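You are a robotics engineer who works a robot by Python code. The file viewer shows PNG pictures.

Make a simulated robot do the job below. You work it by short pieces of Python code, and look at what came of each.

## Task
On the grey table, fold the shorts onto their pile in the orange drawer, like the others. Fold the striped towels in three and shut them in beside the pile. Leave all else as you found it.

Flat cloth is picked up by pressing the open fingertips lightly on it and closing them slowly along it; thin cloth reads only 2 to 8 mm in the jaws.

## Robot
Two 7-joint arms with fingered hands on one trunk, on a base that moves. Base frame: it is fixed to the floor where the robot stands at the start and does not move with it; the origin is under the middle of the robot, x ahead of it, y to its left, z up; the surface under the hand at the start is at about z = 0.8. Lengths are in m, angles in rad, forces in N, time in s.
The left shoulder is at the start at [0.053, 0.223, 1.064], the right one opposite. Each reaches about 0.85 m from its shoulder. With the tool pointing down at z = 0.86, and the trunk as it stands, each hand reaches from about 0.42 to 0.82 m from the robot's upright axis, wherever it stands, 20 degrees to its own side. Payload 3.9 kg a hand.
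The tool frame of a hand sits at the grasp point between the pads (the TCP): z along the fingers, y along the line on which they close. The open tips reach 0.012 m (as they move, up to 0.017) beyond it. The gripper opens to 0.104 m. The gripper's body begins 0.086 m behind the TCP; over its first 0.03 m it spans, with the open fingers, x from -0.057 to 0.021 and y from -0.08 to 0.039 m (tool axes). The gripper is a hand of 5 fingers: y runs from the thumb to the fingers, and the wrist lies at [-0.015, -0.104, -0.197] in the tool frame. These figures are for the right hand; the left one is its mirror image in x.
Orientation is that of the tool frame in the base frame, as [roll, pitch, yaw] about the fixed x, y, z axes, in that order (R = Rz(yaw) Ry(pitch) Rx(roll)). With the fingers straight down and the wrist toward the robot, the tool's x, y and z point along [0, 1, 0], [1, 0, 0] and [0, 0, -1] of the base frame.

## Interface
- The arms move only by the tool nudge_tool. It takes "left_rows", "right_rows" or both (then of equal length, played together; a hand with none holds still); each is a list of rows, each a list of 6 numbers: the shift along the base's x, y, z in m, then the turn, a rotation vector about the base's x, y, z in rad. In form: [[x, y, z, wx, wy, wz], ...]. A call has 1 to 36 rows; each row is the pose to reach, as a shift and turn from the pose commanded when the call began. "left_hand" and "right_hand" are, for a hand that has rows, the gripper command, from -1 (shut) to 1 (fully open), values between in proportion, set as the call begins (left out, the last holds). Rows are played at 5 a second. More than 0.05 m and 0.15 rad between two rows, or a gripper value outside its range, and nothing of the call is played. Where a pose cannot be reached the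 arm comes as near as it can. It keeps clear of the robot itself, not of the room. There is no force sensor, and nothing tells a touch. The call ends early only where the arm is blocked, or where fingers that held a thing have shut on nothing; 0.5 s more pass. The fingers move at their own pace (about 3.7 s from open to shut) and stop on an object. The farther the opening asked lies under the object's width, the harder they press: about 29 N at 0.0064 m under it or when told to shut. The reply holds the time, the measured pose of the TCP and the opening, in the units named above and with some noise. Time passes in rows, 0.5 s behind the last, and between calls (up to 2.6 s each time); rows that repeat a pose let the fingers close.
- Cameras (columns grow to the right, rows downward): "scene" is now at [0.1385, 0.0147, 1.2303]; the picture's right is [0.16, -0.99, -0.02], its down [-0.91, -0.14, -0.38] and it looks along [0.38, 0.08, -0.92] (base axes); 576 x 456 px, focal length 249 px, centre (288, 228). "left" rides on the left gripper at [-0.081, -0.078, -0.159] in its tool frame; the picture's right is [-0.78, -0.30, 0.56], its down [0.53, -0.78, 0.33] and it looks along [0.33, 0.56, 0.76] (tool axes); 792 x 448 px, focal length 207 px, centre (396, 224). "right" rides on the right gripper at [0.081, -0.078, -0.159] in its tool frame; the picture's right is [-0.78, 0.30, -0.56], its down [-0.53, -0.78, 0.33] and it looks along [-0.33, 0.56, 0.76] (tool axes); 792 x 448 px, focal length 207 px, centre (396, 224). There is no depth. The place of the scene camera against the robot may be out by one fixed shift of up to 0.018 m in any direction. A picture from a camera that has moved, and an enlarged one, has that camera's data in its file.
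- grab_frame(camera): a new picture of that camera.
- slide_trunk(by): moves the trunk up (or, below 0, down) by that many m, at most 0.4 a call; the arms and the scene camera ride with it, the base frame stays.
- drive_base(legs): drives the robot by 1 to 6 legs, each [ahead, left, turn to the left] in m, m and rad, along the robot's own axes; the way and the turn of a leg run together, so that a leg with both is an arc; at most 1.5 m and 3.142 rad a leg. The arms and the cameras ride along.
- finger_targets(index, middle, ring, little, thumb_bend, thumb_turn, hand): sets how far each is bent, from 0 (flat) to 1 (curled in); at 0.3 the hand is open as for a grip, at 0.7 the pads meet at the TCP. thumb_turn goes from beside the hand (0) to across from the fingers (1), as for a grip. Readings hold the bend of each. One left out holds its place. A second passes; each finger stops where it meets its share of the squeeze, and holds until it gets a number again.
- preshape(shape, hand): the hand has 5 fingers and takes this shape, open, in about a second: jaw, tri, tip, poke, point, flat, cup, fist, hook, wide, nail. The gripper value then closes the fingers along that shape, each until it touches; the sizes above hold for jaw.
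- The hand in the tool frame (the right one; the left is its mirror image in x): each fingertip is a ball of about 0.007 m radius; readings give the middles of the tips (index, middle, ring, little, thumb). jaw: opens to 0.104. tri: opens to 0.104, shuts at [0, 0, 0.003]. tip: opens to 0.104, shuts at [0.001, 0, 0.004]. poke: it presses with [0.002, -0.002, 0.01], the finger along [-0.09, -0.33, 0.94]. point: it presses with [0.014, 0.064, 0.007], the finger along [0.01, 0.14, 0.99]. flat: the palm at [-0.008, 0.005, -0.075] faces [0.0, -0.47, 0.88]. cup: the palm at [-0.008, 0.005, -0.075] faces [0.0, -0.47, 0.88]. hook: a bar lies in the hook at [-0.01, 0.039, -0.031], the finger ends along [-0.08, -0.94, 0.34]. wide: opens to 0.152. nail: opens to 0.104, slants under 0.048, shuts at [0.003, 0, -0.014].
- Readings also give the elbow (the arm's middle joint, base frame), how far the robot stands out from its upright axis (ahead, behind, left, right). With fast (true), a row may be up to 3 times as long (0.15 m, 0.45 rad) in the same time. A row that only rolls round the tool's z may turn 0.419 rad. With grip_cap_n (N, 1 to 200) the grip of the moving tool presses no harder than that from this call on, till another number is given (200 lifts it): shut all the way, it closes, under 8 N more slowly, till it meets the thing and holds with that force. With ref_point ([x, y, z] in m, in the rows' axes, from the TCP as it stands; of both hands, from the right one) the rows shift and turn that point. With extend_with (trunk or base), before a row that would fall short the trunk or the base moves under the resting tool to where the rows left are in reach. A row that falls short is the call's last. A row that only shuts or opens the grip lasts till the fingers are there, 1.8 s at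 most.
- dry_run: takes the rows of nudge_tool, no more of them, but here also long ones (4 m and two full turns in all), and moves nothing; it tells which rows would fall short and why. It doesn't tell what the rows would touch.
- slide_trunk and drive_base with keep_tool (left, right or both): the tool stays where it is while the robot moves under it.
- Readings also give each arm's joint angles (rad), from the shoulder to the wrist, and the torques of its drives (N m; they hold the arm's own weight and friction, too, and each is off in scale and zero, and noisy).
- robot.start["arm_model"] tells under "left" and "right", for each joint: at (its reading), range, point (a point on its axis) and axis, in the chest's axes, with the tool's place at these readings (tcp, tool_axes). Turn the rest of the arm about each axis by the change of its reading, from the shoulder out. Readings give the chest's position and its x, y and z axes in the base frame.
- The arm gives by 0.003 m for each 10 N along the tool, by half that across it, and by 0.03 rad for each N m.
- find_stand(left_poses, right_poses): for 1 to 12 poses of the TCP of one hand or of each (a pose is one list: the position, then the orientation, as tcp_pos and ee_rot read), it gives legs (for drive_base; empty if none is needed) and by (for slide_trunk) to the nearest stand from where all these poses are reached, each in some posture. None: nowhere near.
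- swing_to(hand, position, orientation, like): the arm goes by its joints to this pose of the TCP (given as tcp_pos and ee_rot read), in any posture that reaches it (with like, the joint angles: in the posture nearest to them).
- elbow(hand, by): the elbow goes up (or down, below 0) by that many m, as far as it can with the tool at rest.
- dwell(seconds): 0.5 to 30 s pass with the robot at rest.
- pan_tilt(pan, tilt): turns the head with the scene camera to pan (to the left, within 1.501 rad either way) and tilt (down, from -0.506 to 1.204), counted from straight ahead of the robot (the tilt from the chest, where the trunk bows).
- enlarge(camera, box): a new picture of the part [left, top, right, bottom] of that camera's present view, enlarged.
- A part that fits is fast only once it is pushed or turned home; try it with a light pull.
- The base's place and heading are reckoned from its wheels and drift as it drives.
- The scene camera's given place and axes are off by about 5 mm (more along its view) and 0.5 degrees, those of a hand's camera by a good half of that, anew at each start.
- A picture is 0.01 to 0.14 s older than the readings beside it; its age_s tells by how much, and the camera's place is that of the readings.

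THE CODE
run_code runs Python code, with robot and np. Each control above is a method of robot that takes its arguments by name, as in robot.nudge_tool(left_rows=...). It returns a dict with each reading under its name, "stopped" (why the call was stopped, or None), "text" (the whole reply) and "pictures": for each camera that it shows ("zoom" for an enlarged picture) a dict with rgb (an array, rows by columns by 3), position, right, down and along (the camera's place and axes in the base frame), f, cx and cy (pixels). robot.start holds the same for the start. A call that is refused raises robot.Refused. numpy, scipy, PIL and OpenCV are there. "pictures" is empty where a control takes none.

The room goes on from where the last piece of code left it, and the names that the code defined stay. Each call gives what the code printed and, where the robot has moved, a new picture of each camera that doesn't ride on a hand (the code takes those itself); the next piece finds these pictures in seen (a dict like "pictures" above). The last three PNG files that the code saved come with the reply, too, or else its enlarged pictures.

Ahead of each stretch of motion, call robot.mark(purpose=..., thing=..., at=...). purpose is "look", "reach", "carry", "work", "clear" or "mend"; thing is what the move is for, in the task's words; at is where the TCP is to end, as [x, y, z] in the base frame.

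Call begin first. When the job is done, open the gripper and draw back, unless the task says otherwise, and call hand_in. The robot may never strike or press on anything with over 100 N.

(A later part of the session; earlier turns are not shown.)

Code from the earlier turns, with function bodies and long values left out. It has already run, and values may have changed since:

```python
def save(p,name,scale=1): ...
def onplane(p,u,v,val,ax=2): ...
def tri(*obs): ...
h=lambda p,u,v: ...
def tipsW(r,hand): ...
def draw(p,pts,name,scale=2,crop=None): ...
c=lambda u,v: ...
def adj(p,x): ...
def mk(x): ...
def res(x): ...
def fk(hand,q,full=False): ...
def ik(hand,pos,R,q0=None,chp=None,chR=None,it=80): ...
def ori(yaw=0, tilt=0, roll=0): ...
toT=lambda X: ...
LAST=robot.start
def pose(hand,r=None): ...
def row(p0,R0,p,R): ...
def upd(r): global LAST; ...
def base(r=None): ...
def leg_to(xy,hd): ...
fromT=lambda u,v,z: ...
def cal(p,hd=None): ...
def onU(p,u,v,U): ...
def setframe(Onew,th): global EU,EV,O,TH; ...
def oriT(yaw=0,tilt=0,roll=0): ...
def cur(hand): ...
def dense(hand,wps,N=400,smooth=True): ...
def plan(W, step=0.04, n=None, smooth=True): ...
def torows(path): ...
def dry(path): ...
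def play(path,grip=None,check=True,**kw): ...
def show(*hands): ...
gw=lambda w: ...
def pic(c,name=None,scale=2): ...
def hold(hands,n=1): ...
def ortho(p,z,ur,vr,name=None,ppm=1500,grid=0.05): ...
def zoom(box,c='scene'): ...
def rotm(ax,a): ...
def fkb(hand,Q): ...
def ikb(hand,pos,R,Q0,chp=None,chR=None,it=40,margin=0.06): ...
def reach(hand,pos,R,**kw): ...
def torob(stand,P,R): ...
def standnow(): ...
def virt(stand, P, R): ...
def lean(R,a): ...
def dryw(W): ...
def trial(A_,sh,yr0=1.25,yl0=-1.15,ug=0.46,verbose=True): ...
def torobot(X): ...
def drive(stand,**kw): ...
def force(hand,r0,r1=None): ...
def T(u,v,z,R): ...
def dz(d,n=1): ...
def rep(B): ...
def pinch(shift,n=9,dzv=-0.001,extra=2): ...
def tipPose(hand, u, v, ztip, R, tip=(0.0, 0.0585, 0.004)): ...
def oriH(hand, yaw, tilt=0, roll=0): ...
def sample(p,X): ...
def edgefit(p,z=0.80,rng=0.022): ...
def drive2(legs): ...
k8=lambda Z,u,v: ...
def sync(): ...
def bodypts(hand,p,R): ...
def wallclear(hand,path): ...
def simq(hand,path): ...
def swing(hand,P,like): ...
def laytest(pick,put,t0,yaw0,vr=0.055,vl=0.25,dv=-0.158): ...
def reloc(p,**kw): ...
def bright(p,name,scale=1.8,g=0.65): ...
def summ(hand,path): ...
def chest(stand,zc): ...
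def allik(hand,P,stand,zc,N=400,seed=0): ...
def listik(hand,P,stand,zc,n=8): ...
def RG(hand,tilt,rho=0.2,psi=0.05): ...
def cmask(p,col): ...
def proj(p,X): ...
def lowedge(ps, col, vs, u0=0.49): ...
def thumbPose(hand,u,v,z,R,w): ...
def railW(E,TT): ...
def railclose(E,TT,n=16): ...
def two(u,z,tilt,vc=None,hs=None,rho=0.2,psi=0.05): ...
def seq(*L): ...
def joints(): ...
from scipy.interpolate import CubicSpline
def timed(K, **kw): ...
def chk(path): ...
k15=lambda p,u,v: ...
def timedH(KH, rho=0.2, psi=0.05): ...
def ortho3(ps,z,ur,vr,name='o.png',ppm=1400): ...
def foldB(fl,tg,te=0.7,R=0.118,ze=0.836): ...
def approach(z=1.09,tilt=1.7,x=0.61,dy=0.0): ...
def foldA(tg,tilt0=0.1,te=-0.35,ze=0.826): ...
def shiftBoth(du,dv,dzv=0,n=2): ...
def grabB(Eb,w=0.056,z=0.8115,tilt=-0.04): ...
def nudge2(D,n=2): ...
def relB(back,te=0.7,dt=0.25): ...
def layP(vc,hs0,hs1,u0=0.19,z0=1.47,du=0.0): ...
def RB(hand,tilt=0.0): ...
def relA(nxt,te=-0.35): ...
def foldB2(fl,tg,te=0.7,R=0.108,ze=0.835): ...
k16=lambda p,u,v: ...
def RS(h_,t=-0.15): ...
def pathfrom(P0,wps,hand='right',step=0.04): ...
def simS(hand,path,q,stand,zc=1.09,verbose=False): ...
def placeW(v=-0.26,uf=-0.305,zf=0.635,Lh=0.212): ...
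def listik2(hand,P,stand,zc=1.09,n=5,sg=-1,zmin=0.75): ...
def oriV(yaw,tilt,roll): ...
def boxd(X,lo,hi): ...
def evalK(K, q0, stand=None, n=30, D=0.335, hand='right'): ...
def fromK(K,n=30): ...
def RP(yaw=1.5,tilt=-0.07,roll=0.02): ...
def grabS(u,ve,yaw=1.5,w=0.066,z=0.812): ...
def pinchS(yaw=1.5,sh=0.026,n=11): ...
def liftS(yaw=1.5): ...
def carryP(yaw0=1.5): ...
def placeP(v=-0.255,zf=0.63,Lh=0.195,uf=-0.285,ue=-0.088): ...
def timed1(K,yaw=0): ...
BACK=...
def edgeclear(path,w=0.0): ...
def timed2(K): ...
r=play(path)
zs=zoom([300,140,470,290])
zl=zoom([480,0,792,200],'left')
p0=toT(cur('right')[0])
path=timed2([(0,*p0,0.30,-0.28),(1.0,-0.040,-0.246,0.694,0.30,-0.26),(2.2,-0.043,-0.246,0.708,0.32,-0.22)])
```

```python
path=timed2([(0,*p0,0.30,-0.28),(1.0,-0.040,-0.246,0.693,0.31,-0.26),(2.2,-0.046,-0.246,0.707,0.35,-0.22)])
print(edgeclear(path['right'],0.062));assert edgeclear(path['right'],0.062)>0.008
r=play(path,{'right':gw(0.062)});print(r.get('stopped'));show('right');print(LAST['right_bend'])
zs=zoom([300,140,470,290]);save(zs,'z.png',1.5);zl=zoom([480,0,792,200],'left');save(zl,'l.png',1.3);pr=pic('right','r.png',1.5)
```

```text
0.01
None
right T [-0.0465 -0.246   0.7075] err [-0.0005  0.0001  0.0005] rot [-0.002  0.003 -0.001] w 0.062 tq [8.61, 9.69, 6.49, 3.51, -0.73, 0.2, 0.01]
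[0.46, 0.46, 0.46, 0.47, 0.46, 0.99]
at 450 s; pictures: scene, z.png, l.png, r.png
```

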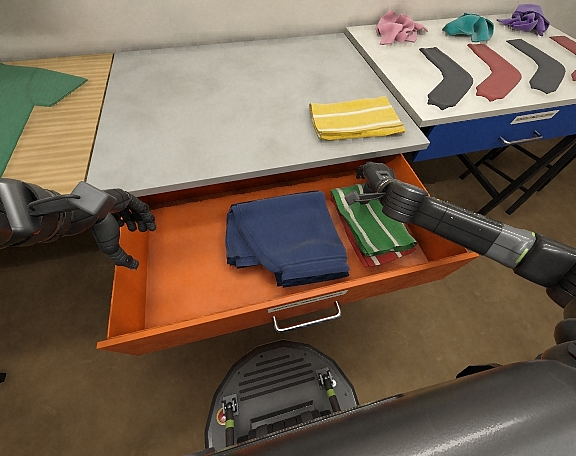

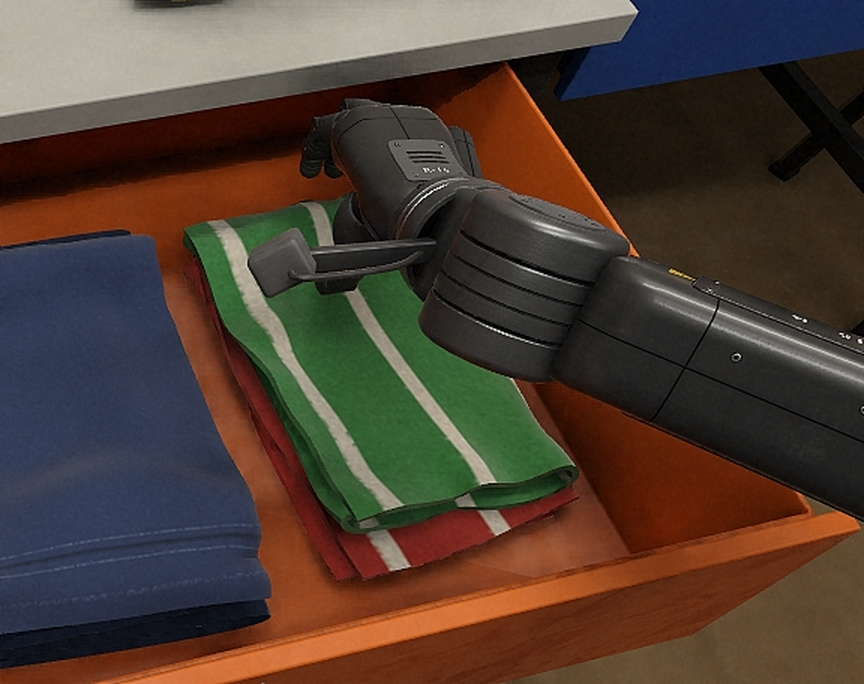

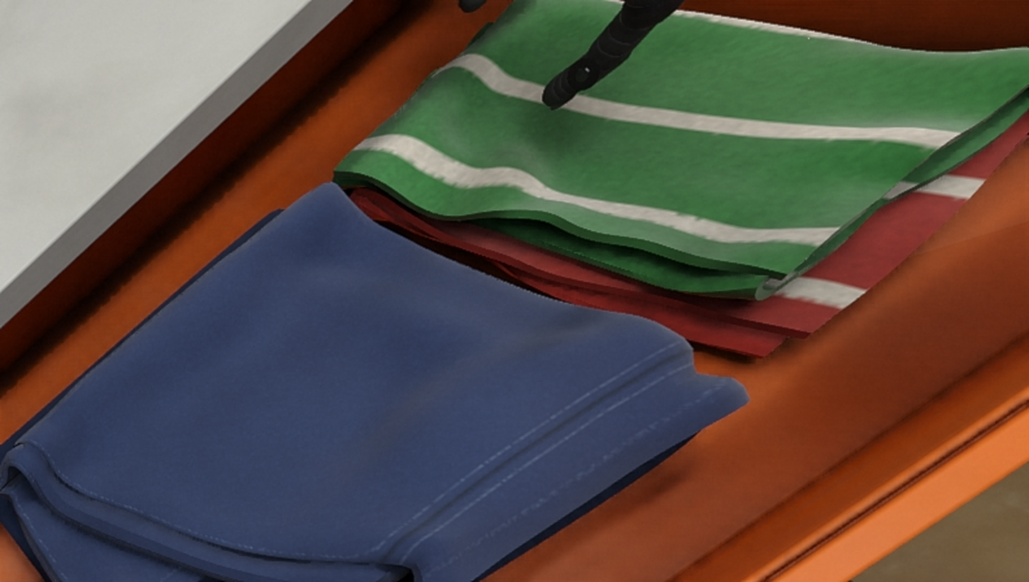

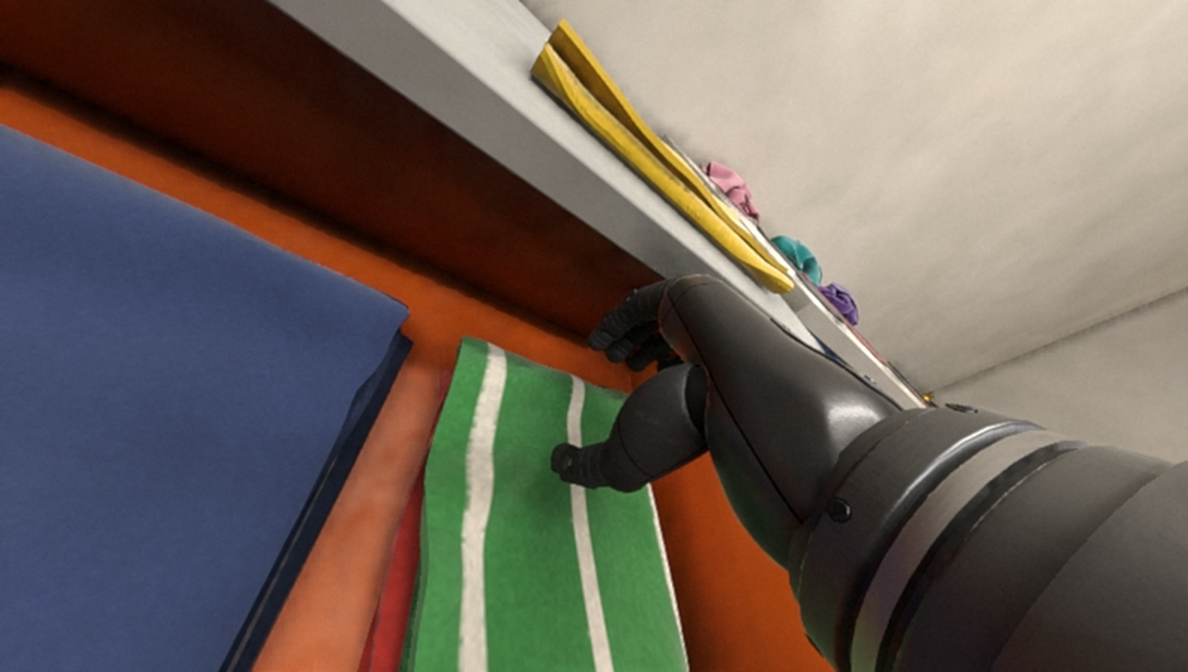

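```python
zy=zoom([290,75,430,165]);save(zy,'z.png',1.5)
ortho(zy,0.812,(-0.02,0.28),(-0.45,-0.08),'o.png',ppm=2000)
zr=zoom([330,0,560,220],'right');save(zr,'r.png',1.3)
```

```text
at 450 s; pictures: z.png, o.png, r.png
```

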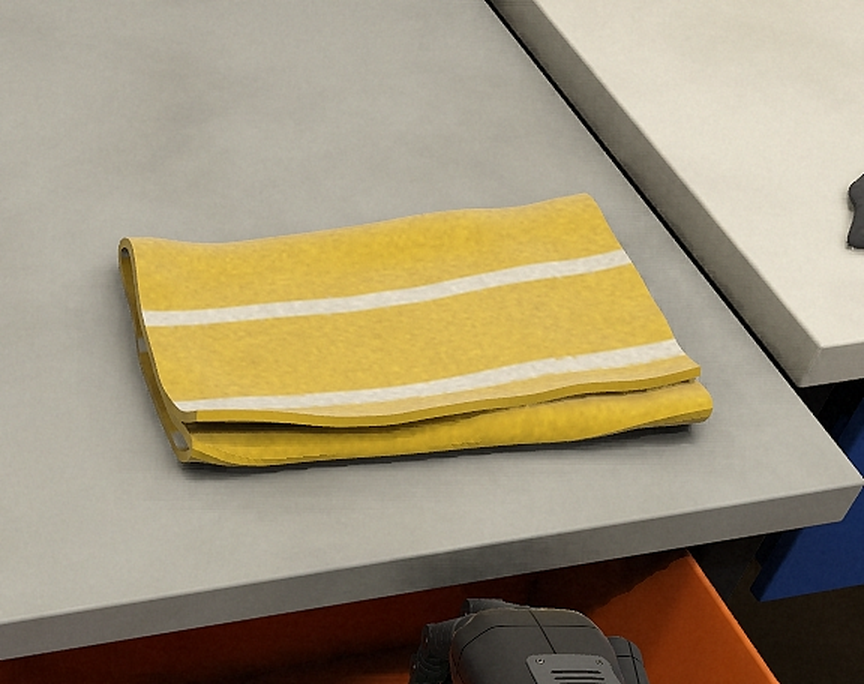

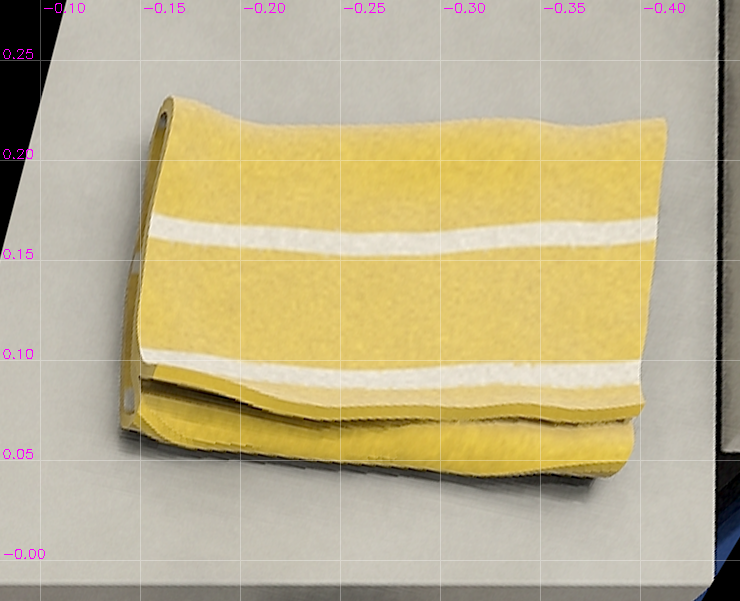

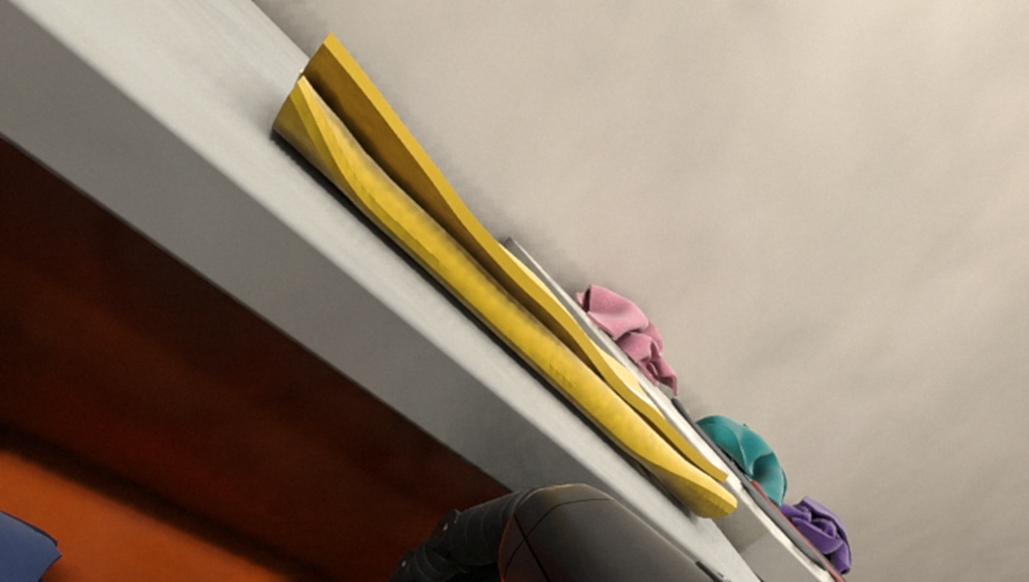

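```python
st=standnow();du=-0.465-st[0]
W=[T(-0.075,-0.244,0.728,RP(-0.12,0.3)),T(-0.102,-0.24,0.79,RP(0.15,0.15)),T(-0.092,-0.222,0.868,RP(0.75,0.0)),T(0.132-du,-0.176,0.886,RP(1.48))]
path=plan({'right':W},step=0.032);chk(path);print(edgeclear(path['right'],0.062),du)
for p_,R_ in path['right']: print(toT(p_),edgeclear([(p_,R_)],0.062))
# reach at the table from the nearer stand, tested as the same pose relative to the robot
t=pathfrom(path['right'][-1],[T(0.132-du,-0.176,0.81,RP(1.48)),T(0.13-du,-0.20,0.81,RP(1.48)),T(0.127-du,-0.28,1.0,RP(1.48))])
print(dry({'right':(path['right'][2::3]+t)}))
```

```text
right 18 step 0.032 rot 0.099 ('err 0.0000', 'qmin', array([ 0.51,  0.64, -0.95,  0.93,  0.14, -1.64, -1.21]), 'qmax', array([ 1.44,  1.37, -0.82,  2.03,  1.7 , -0.73,  1.26]), 'elbow zmin 0.951', 'wrist zmin 0.881', 'qend', array([ 1.44,  0.64, -0.95,  0.93,  1.68, -1.64, -1.21]))
every row is in reach
0.027 0.12242083163580236
[-0.0723 -0.2443  0.7249] 0.027
[-0.0859 -0.243   0.7447] 0.037
[-0.0961 -0.2421  0.7659] 0.046
[-0.1016 -0.2407  0.7851] 0.047
[-0.1021 -0.2382  0.8012] 0.047
[-0.1015 -0.2357  0.8169] 0.051
[-0.1003 -0.2331  0.832 ] 0.059
[-0.0985 -0.2303  0.8456] 0.067
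[-0.0962 -0.2273  0.8568] 0.074
[-0.0936 -0.224   0.865 ] 0.079
[-0.0903 -0.2203  0.8698] 0.082
[-0.0839 -0.2159  0.8736] 0.084
[-0.074  -0.2107  0.8771] 0.084
[-0.0613 -0.2048  0.8801] 0.084
[-0.0461 -0.1983  0.8826] 0.083
[-0.029  -0.1913  0.8844] 0.081
[-0.0102 -0.1838  0.8856] 0.08
[ 0.0096 -0.176   0.886 ] 0.08
every row is in reach
at 450 s; pictures: scene
```

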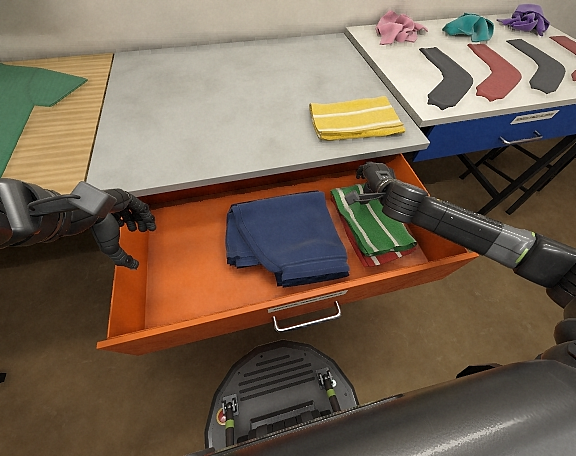

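```python
robot.mark(purpose='reach',thing='yellow striped towel',at=list(map(float,fromT(0.132,-0.176,0.812))))
r=play(path);print(r.get('stopped'))
assert not r.get('stopped')
zD=zoom([300,140,470,290]);save(zD,'d.png',1.5)
r=drive((-0.465,st[1],0));print(r.get('stopped'))
ps=pic('scene');reloc(ps);show('right')
zy=zoom([310,100,450,200]);pr=pic('right');pl=pic('left')
ortho3([zy,pr,pl],0.810,(0.02,0.26),(-0.27,-0.07),'o.png',ppm=2000)
```

```text
None
leg [ 0.122 -0.    -0.005] stand [-0.4636  0.1032 -0.006 ]
None
front n 37 du -0.0020 slope 0.0023 left 14 0.0026 right 17 -0.0033
stand [-0.4618  0.0995 -0.0037]
right T [ 0.1324 -0.1797  0.8865] err [0. 0. 0.] rot [0. 0. 0.] w 0.062 tq [16.53, 2.95, 5.4, 2.37, 0.62, 0.25, -0.03]
at 456 s; pictures: scene, d.png, o.png
```

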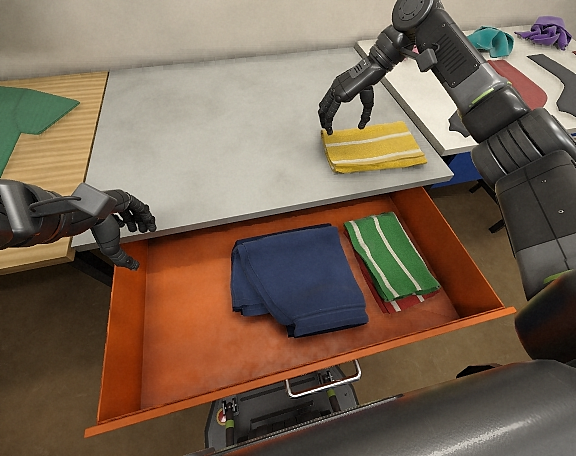

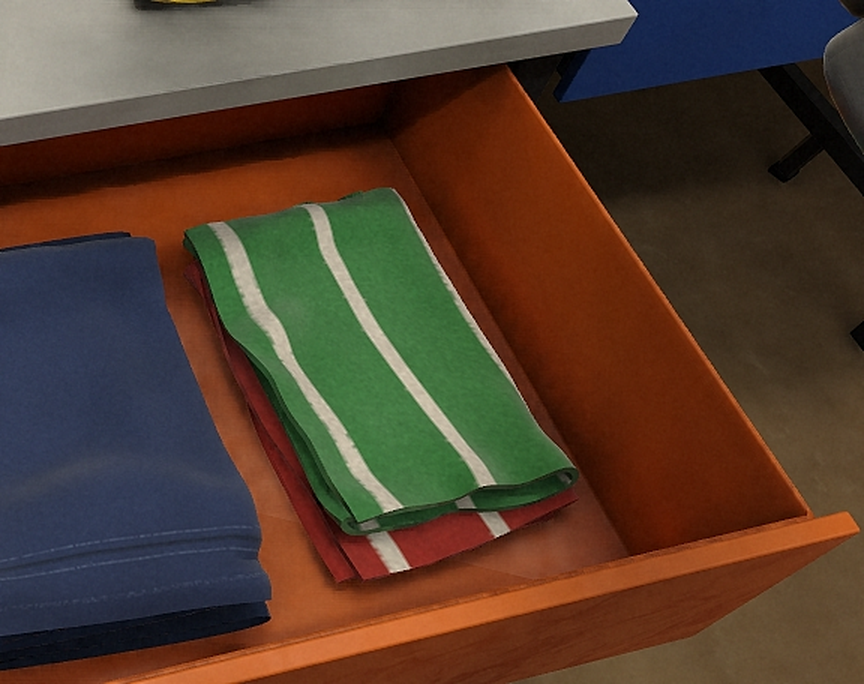

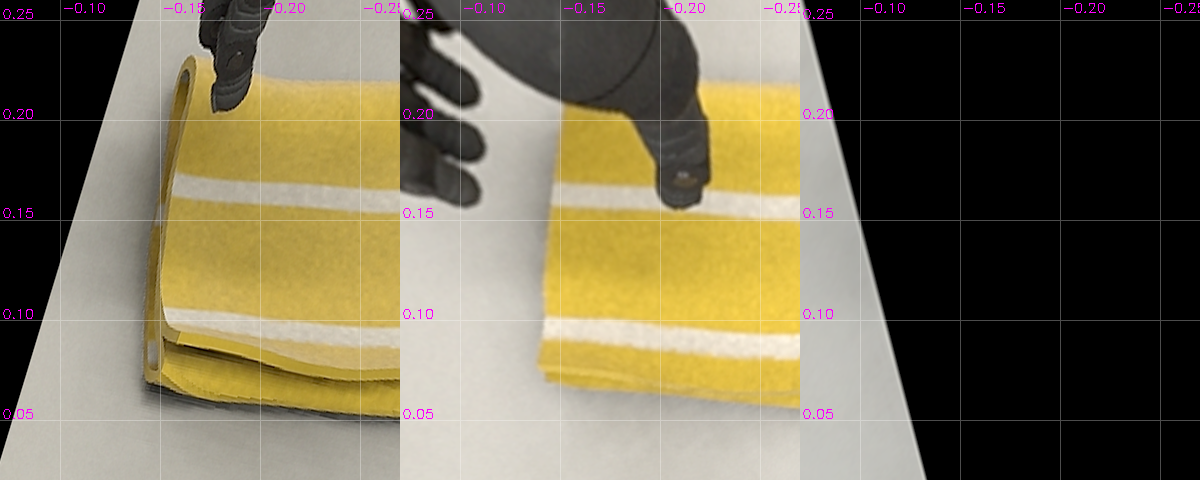

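```python
B0=grabS(0.133,-0.1445,yaw=1.48,w=0.063)
zs=zoom([300,100,440,200]);save(zs,'z.png');pr=pic('right','r.png',1.5)
```

```text
err [0.0003 0.001  0.0026] F [ 0.1 -0.2  4.9] tips [0.8003 0.801  0.8047 0.8157 0.8074]
at 458 s; pictures: scene, z.png, r.png
```

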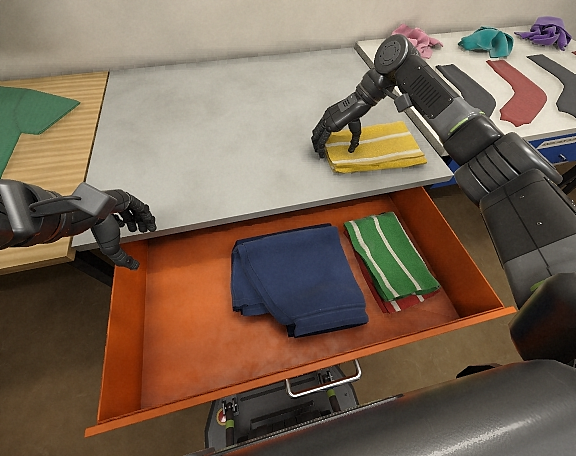

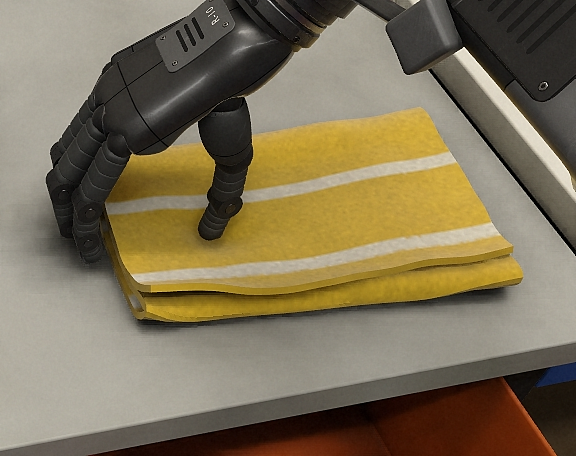

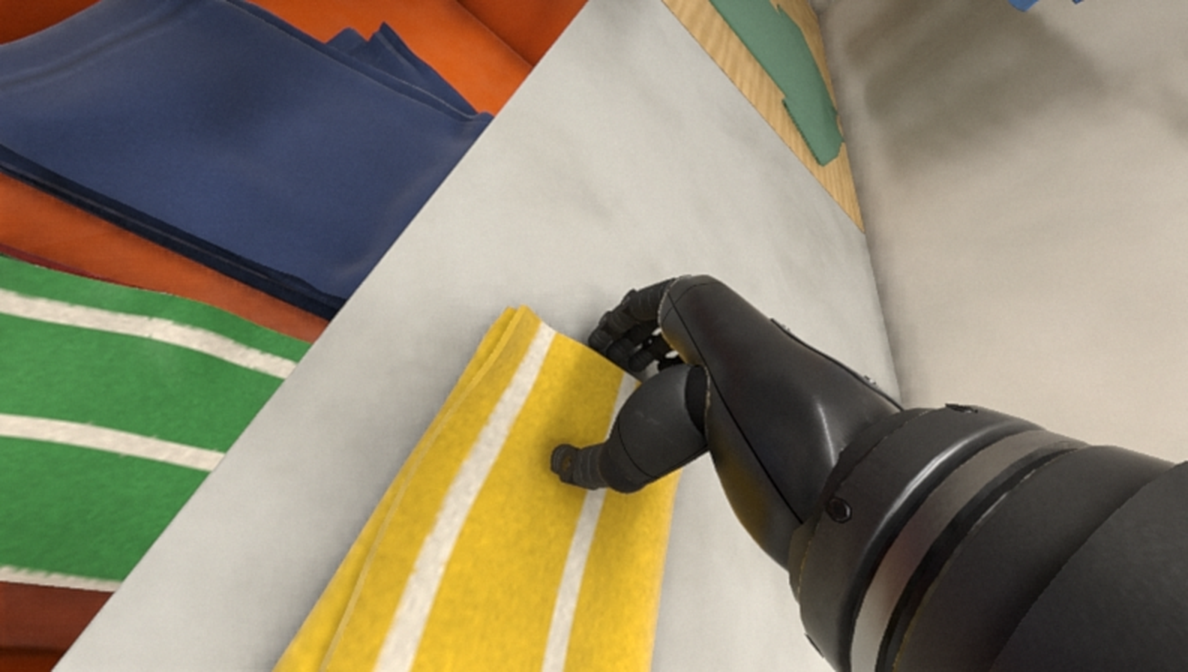

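```python
pinchS(yaw=1.48,sh=0.025)
zs=zoom([300,100,440,200]);save(zs,'z.png',1.4);pr=pic('right','r.png',1.5)
```

```text
err [0.0015 0.0005 0.0059] F [ 2.1 -0.9  9.4] tips [0.8051 0.8031 0.8075 0.8193 0.8072] w 0.0 [0.7, 0.71, 0.71, 0.72, 0.61, 1.0] [[0.0058, 0.002, 0.0038], [-0.0122, 0.0036, 0.0053], [-0.0286, 0.0012, 0.0008], [-0.0426, 0.0018, -0.0113], [0.001, -0.018, 0.003]]
at 461 s; pictures: scene, z.png, r.png
```

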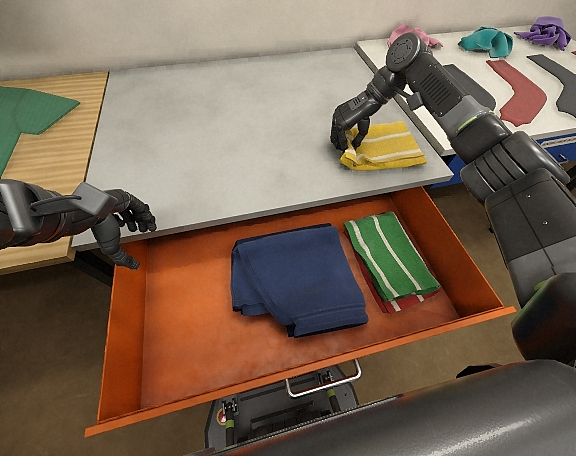

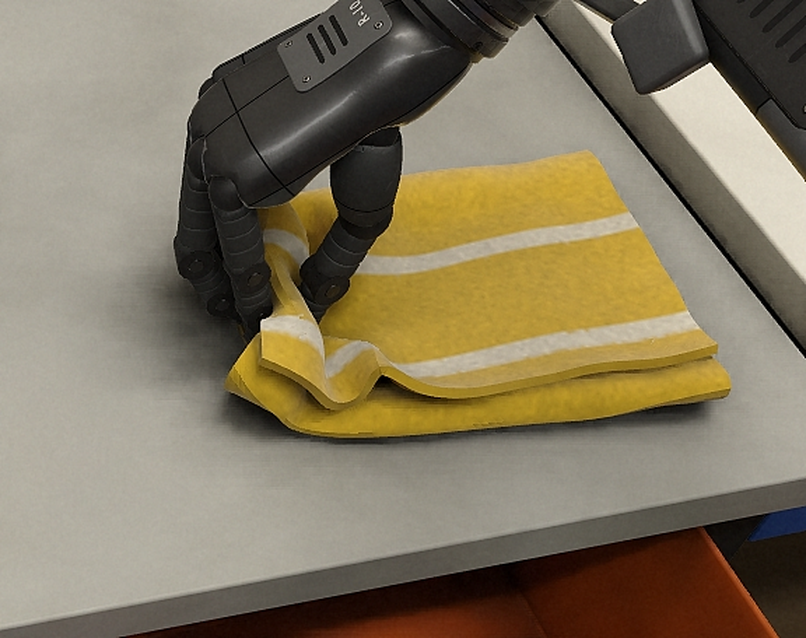

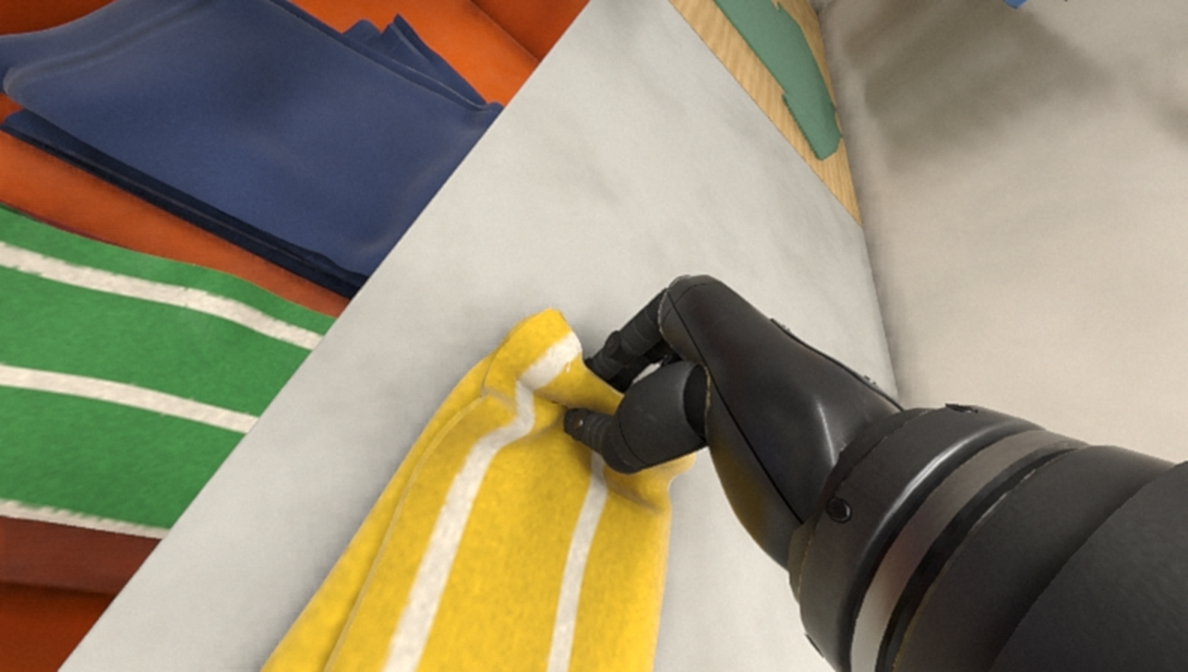

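```python
robot.mark(purpose='carry',thing='yellow striped towel',at=list(map(float,fromT(-0.048,-0.248,0.70))))
r=play(liftS(1.48));print(r.get('stopped'),LAST['right_grip_width'],LAST['right_bend'],LAST['right_fingertips']);show('right')
zs=zoom([300,80,450,200]);save(zs,'z.png',1.4);pr=pic('right','r.png',1.5);save(zoom([450,0,700,140],'left'),'l.png')
```

```text
None 0.0 [0.7, 0.71, 0.72, 0.72, 0.63, 1.0] [[0.0064, 0.0033, 0.004], [-0.0119, 0.0025, 0.0046], [-0.0287, 0.0005, 0.0003], [-0.0426, 0.0018, -0.0113], [0.001, -0.0168, 0.0025]]
right T [ 0.1289 -0.2158  0.8999] err [-0.0001  0.0001 -0.0001] rot [ 0.004  0.002 -0.001] w 0.0 tq [17.63, 3.09, 5.31, 2.72, 0.64, 0.05, 0.09]
at 463 s; pictures: scene, z.png, r.png, l.png
```

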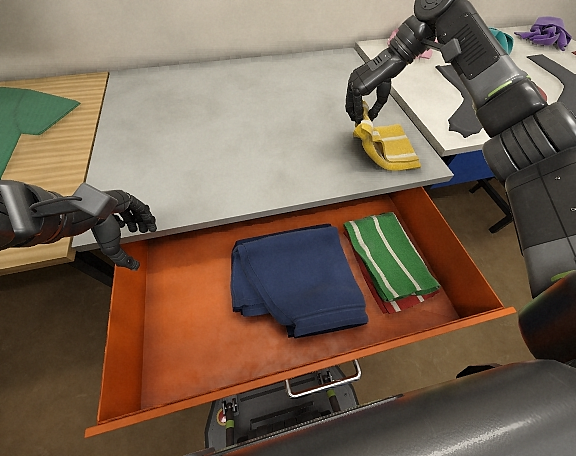

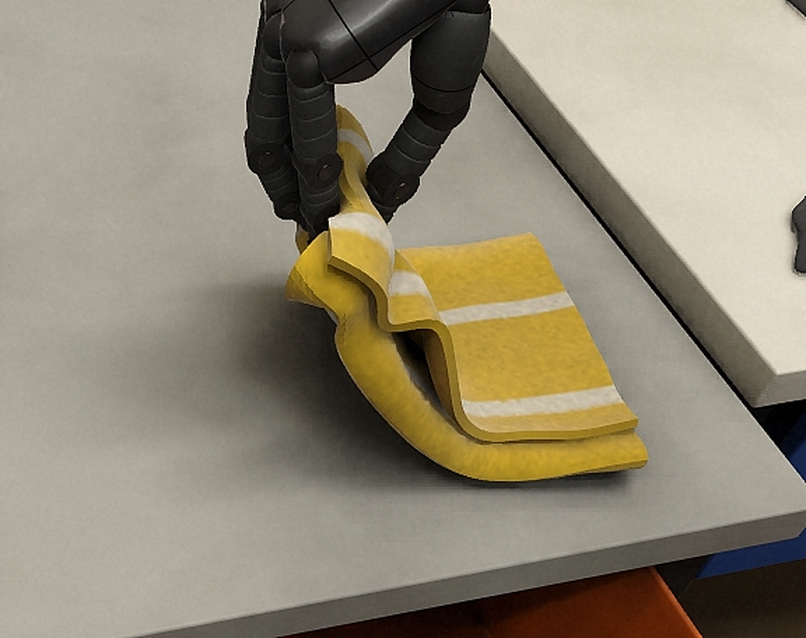

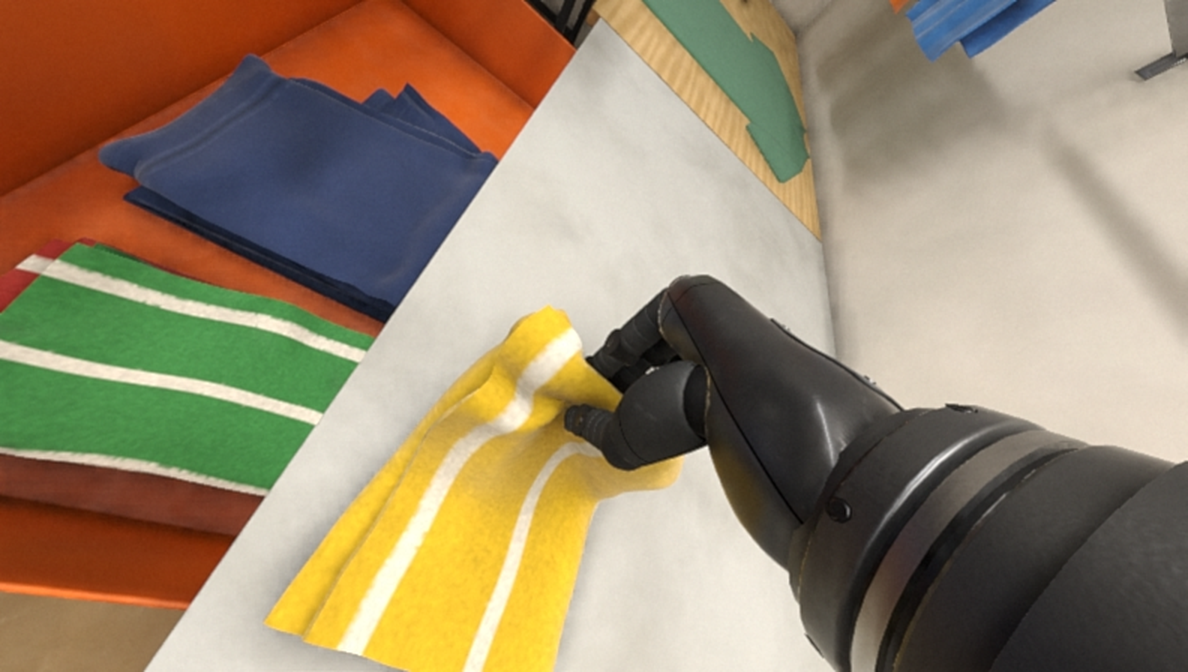

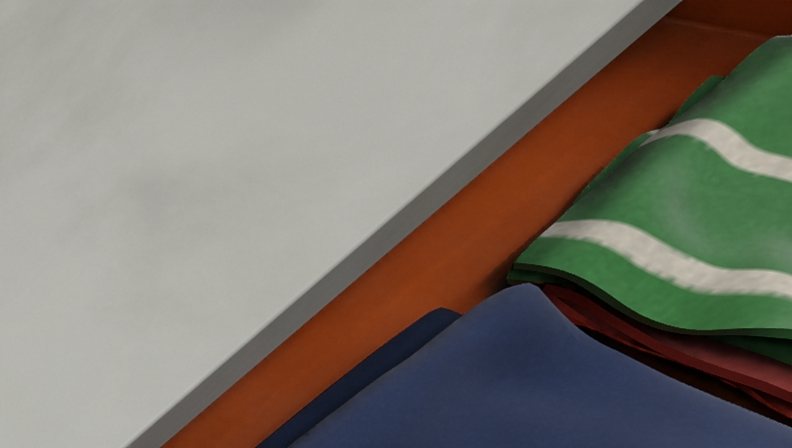

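```python
st=standnow()
path=plan({'right':[T(0.125,-0.262,1.0,RP(1.48)),T(0.10,-0.285,1.05,RP(1.25)),T(0.04,-0.278,1.055,RP(0.62)),T(st[0]+0.45,-0.26,1.045,RP(0,-0.1))]},step=0.033)
chk(path)
r=play(path);print(r.get('stopped'),LAST['right_bend'])
assert not r.get('stopped')
r=drive((-0.585,st[1],0));print(r.get('stopped'))
ps=pic('scene');reloc(ps);show('right')
zs=zoom([360,50,520,215]);save(zs,'z.png',1.6)
zr=zoom([260,190,460,350],'right');save(zr,'zr.png',1.4)
z2=zoom([300,160,460,290]);pl=pic('left')
ortho3([z2,pl],0.662,(-0.36,0.08),(-0.42,-0.10),'o.png',ppm=1500)
```

```text
right 18 step 0.035 rot 0.102 ('err 0.0000', 'qmin', array([ 1.54,  0.65, -0.93,  0.67,  1.42, -1.91, -1.34]), 'qmax', array([ 1.75,  1.25, -0.84,  1.93,  1.69, -1.62,  0.61]), 'elbow zmin 1.057', 'wrist zmin 1.136', 'qend', array([ 1.58,  1.25, -0.87,  1.93,  1.42, -1.69,  0.61]))
every row is in reach
None [0.71, 0.7, 0.71, 0.72, 0.64, 1.0]
leg [-0.123 -0.     0.004] stand [-0.5846  0.1001  0.0043]
None
front n 38 du 0.0026 slope -0.0046 left 19 -0.0002 right 17 -0.006
stand [-0.5867  0.1029 -0.0002]
right T [-0.1354 -0.2579  1.0455] err [0. 0. 0.] rot [0. 0. 0.] w 0.0 tq [9.75, 1.56, 6.19, -1.53, -0.45, 0.62, 0.01]
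at 470 s; pictures: scene, z.png, zr.png, o.png
```

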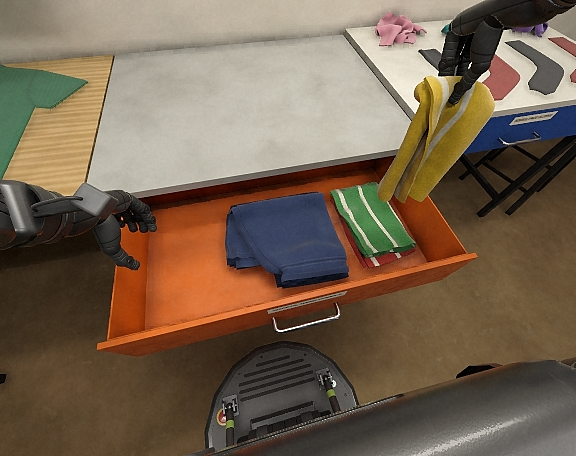

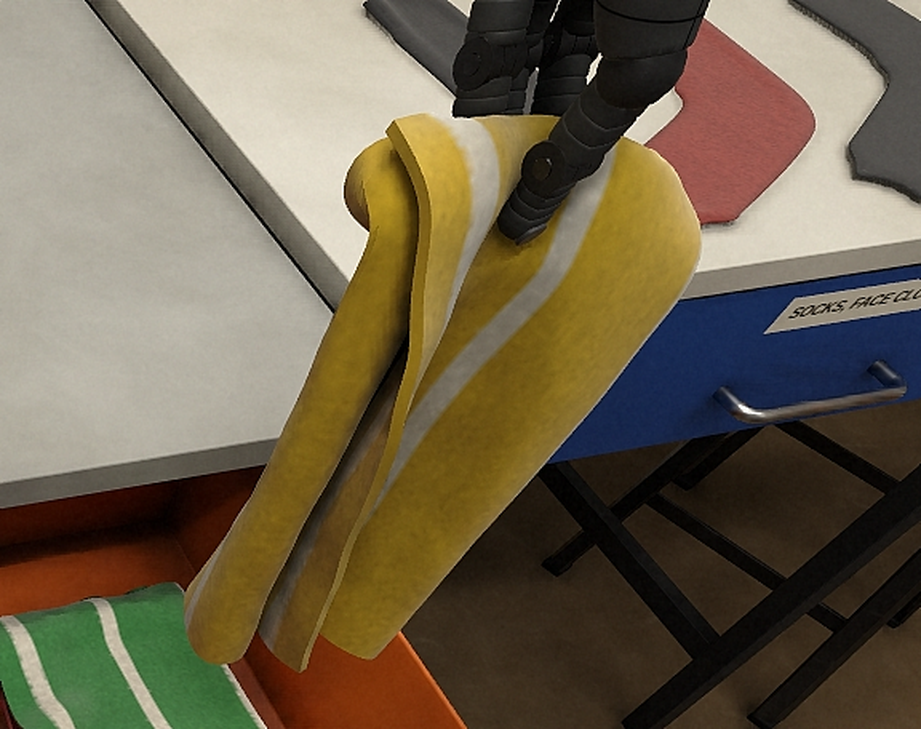

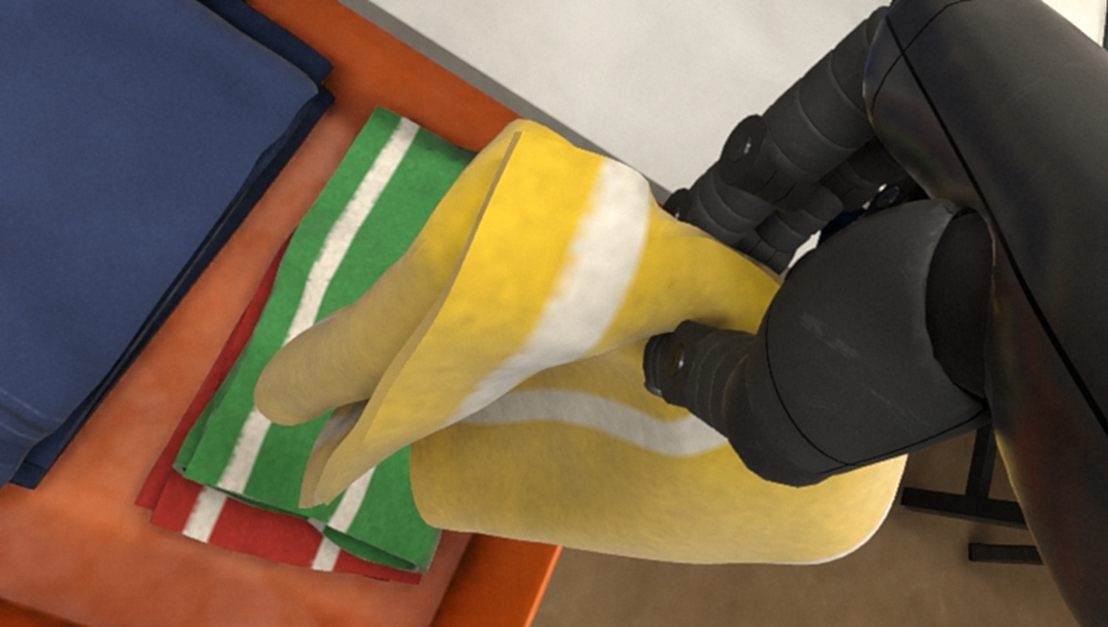

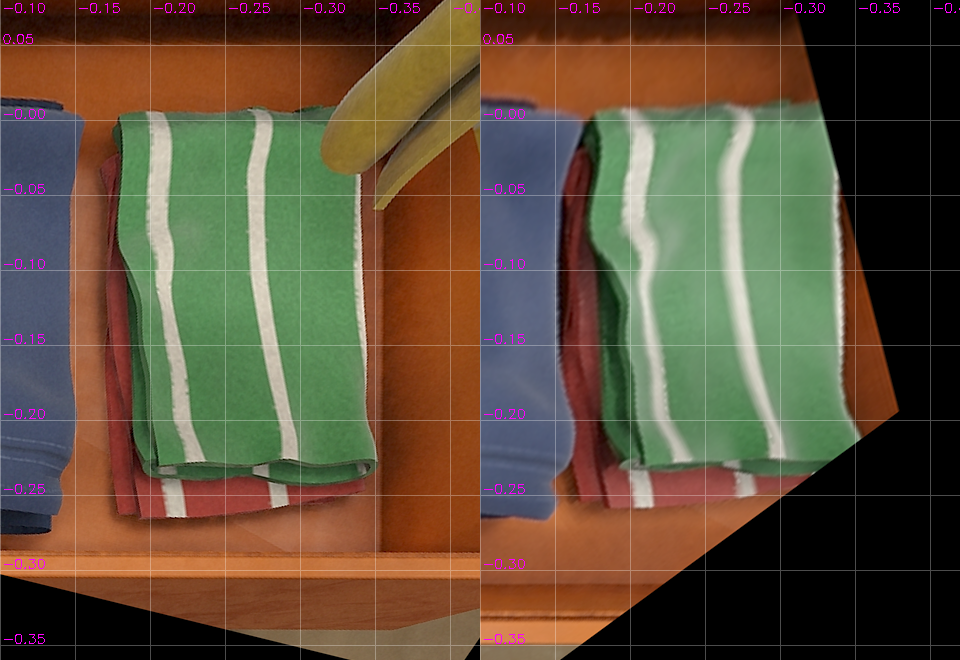

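```python
for a,b in [((228,664),(285,424)),((304,671),(318,507)),((372,658),(435,527)),((393,122),(520,122))]:
    x,e=tri((zs,a[0]/1.6,a[1]/1.6),(zr,b[0]/1.4,b[1]/1.4));print(toT(x),(toT(x)-toT(cur('right')[0])).round(3),e)
# height of the green's top from scene and left cameras
zl=zoom([480,0,792,200],'left');z3=zoom([320,170,430,280])
ortho3([z3,zl],0.672,(-0.30,0.04),(-0.40,-0.14),'o.png',ppm=1600)
```

```text
[-0.1891 -0.2116  0.8468] [-0.054  0.046 -0.199] [0.003, 0.003]
[-0.2097 -0.2355  0.8605] [-0.074  0.022 -0.185] [0.0031, 0.0031]
[-0.2019 -0.2827  0.8476] [-0.067 -0.025 -0.198] [0.0029, 0.0029]
[-0.1352 -0.2017  1.0759] [0.    0.056 0.03 ] [0.0011, 0.0011]
at 473 s; pictures: o.png
```

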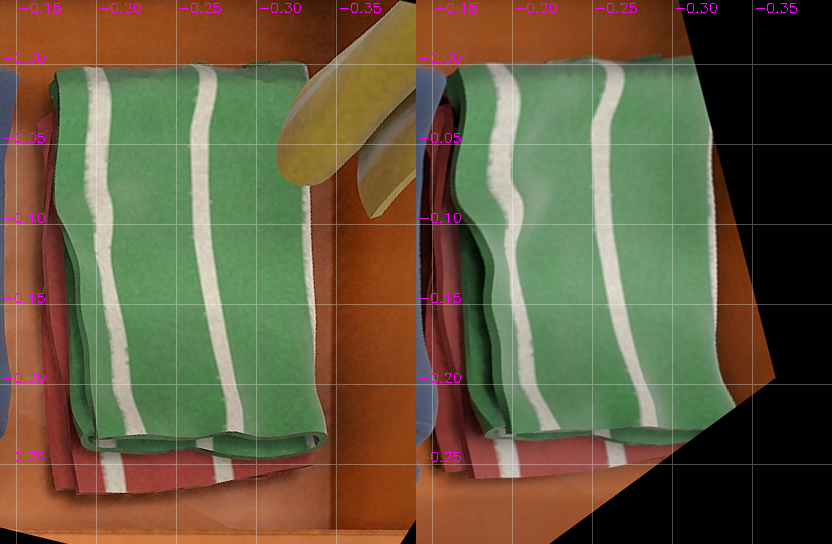

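```python
p0=toT(cur('right')[0])
path=timed1([(0,*p0,-0.1),(1.0,-0.212,-0.267,0.972,-0.1),(1.8,-0.229,-0.268,0.888,-0.1),(2.4,-0.206,-0.267,0.859,-0.1),(3.0,-0.163,-0.263,0.839,-0.1),(3.8,-0.127,-0.258,0.813,-0.1)])
chk(path);print(edgeclear(path['right']),wallclear('right',path['right']))
r=play(path);print(r.get('stopped'));show('right')
zs=zoom([300,140,470,290]);save(zs,'z.png',1.5);zl=zoom([480,0,792,200],'left');save(zl,'l.png',1.3);pr=pic('right')
ortho3([zs,zl,pr],0.674,(-0.33,0.03),(-0.40,-0.13),'o.png',ppm=1500)
```

```text
right 19 step 0.029 rot 0.003 ('err 0.0000', 'qmin', array([ 1.17,  1.27, -1.21,  1.94,  1.06, -1.68,  0.61]), 'qmax', array([ 1.57,  1.73, -0.87,  2.35,  1.48, -1.04,  0.76]), 'elbow zmin 1.050', 'wrist zmin 1.019', 'qend', array([ 1.17,  1.36, -1.21,  2.01,  1.06, -1.04,  0.75]))
every row is in reach
0.076 {'wrist': np.float64(0.226), 'cam': np.float64(0.237), 'thumb': np.float64(0.13), 'thumbbase': np.float64(0.172), 'heel': np.float64(0.206)}
None
right T [-0.126  -0.2576  0.8124] err [ 0.001   0.0002 -0.0006] rot [0.003 0.001 0.001] w 0.0 tq [8.45, 6.8, 6.92, 0.93, -0.31, 0.58, 0.01]
at 478 s; pictures: scene, z.png, l.png, o.png
```

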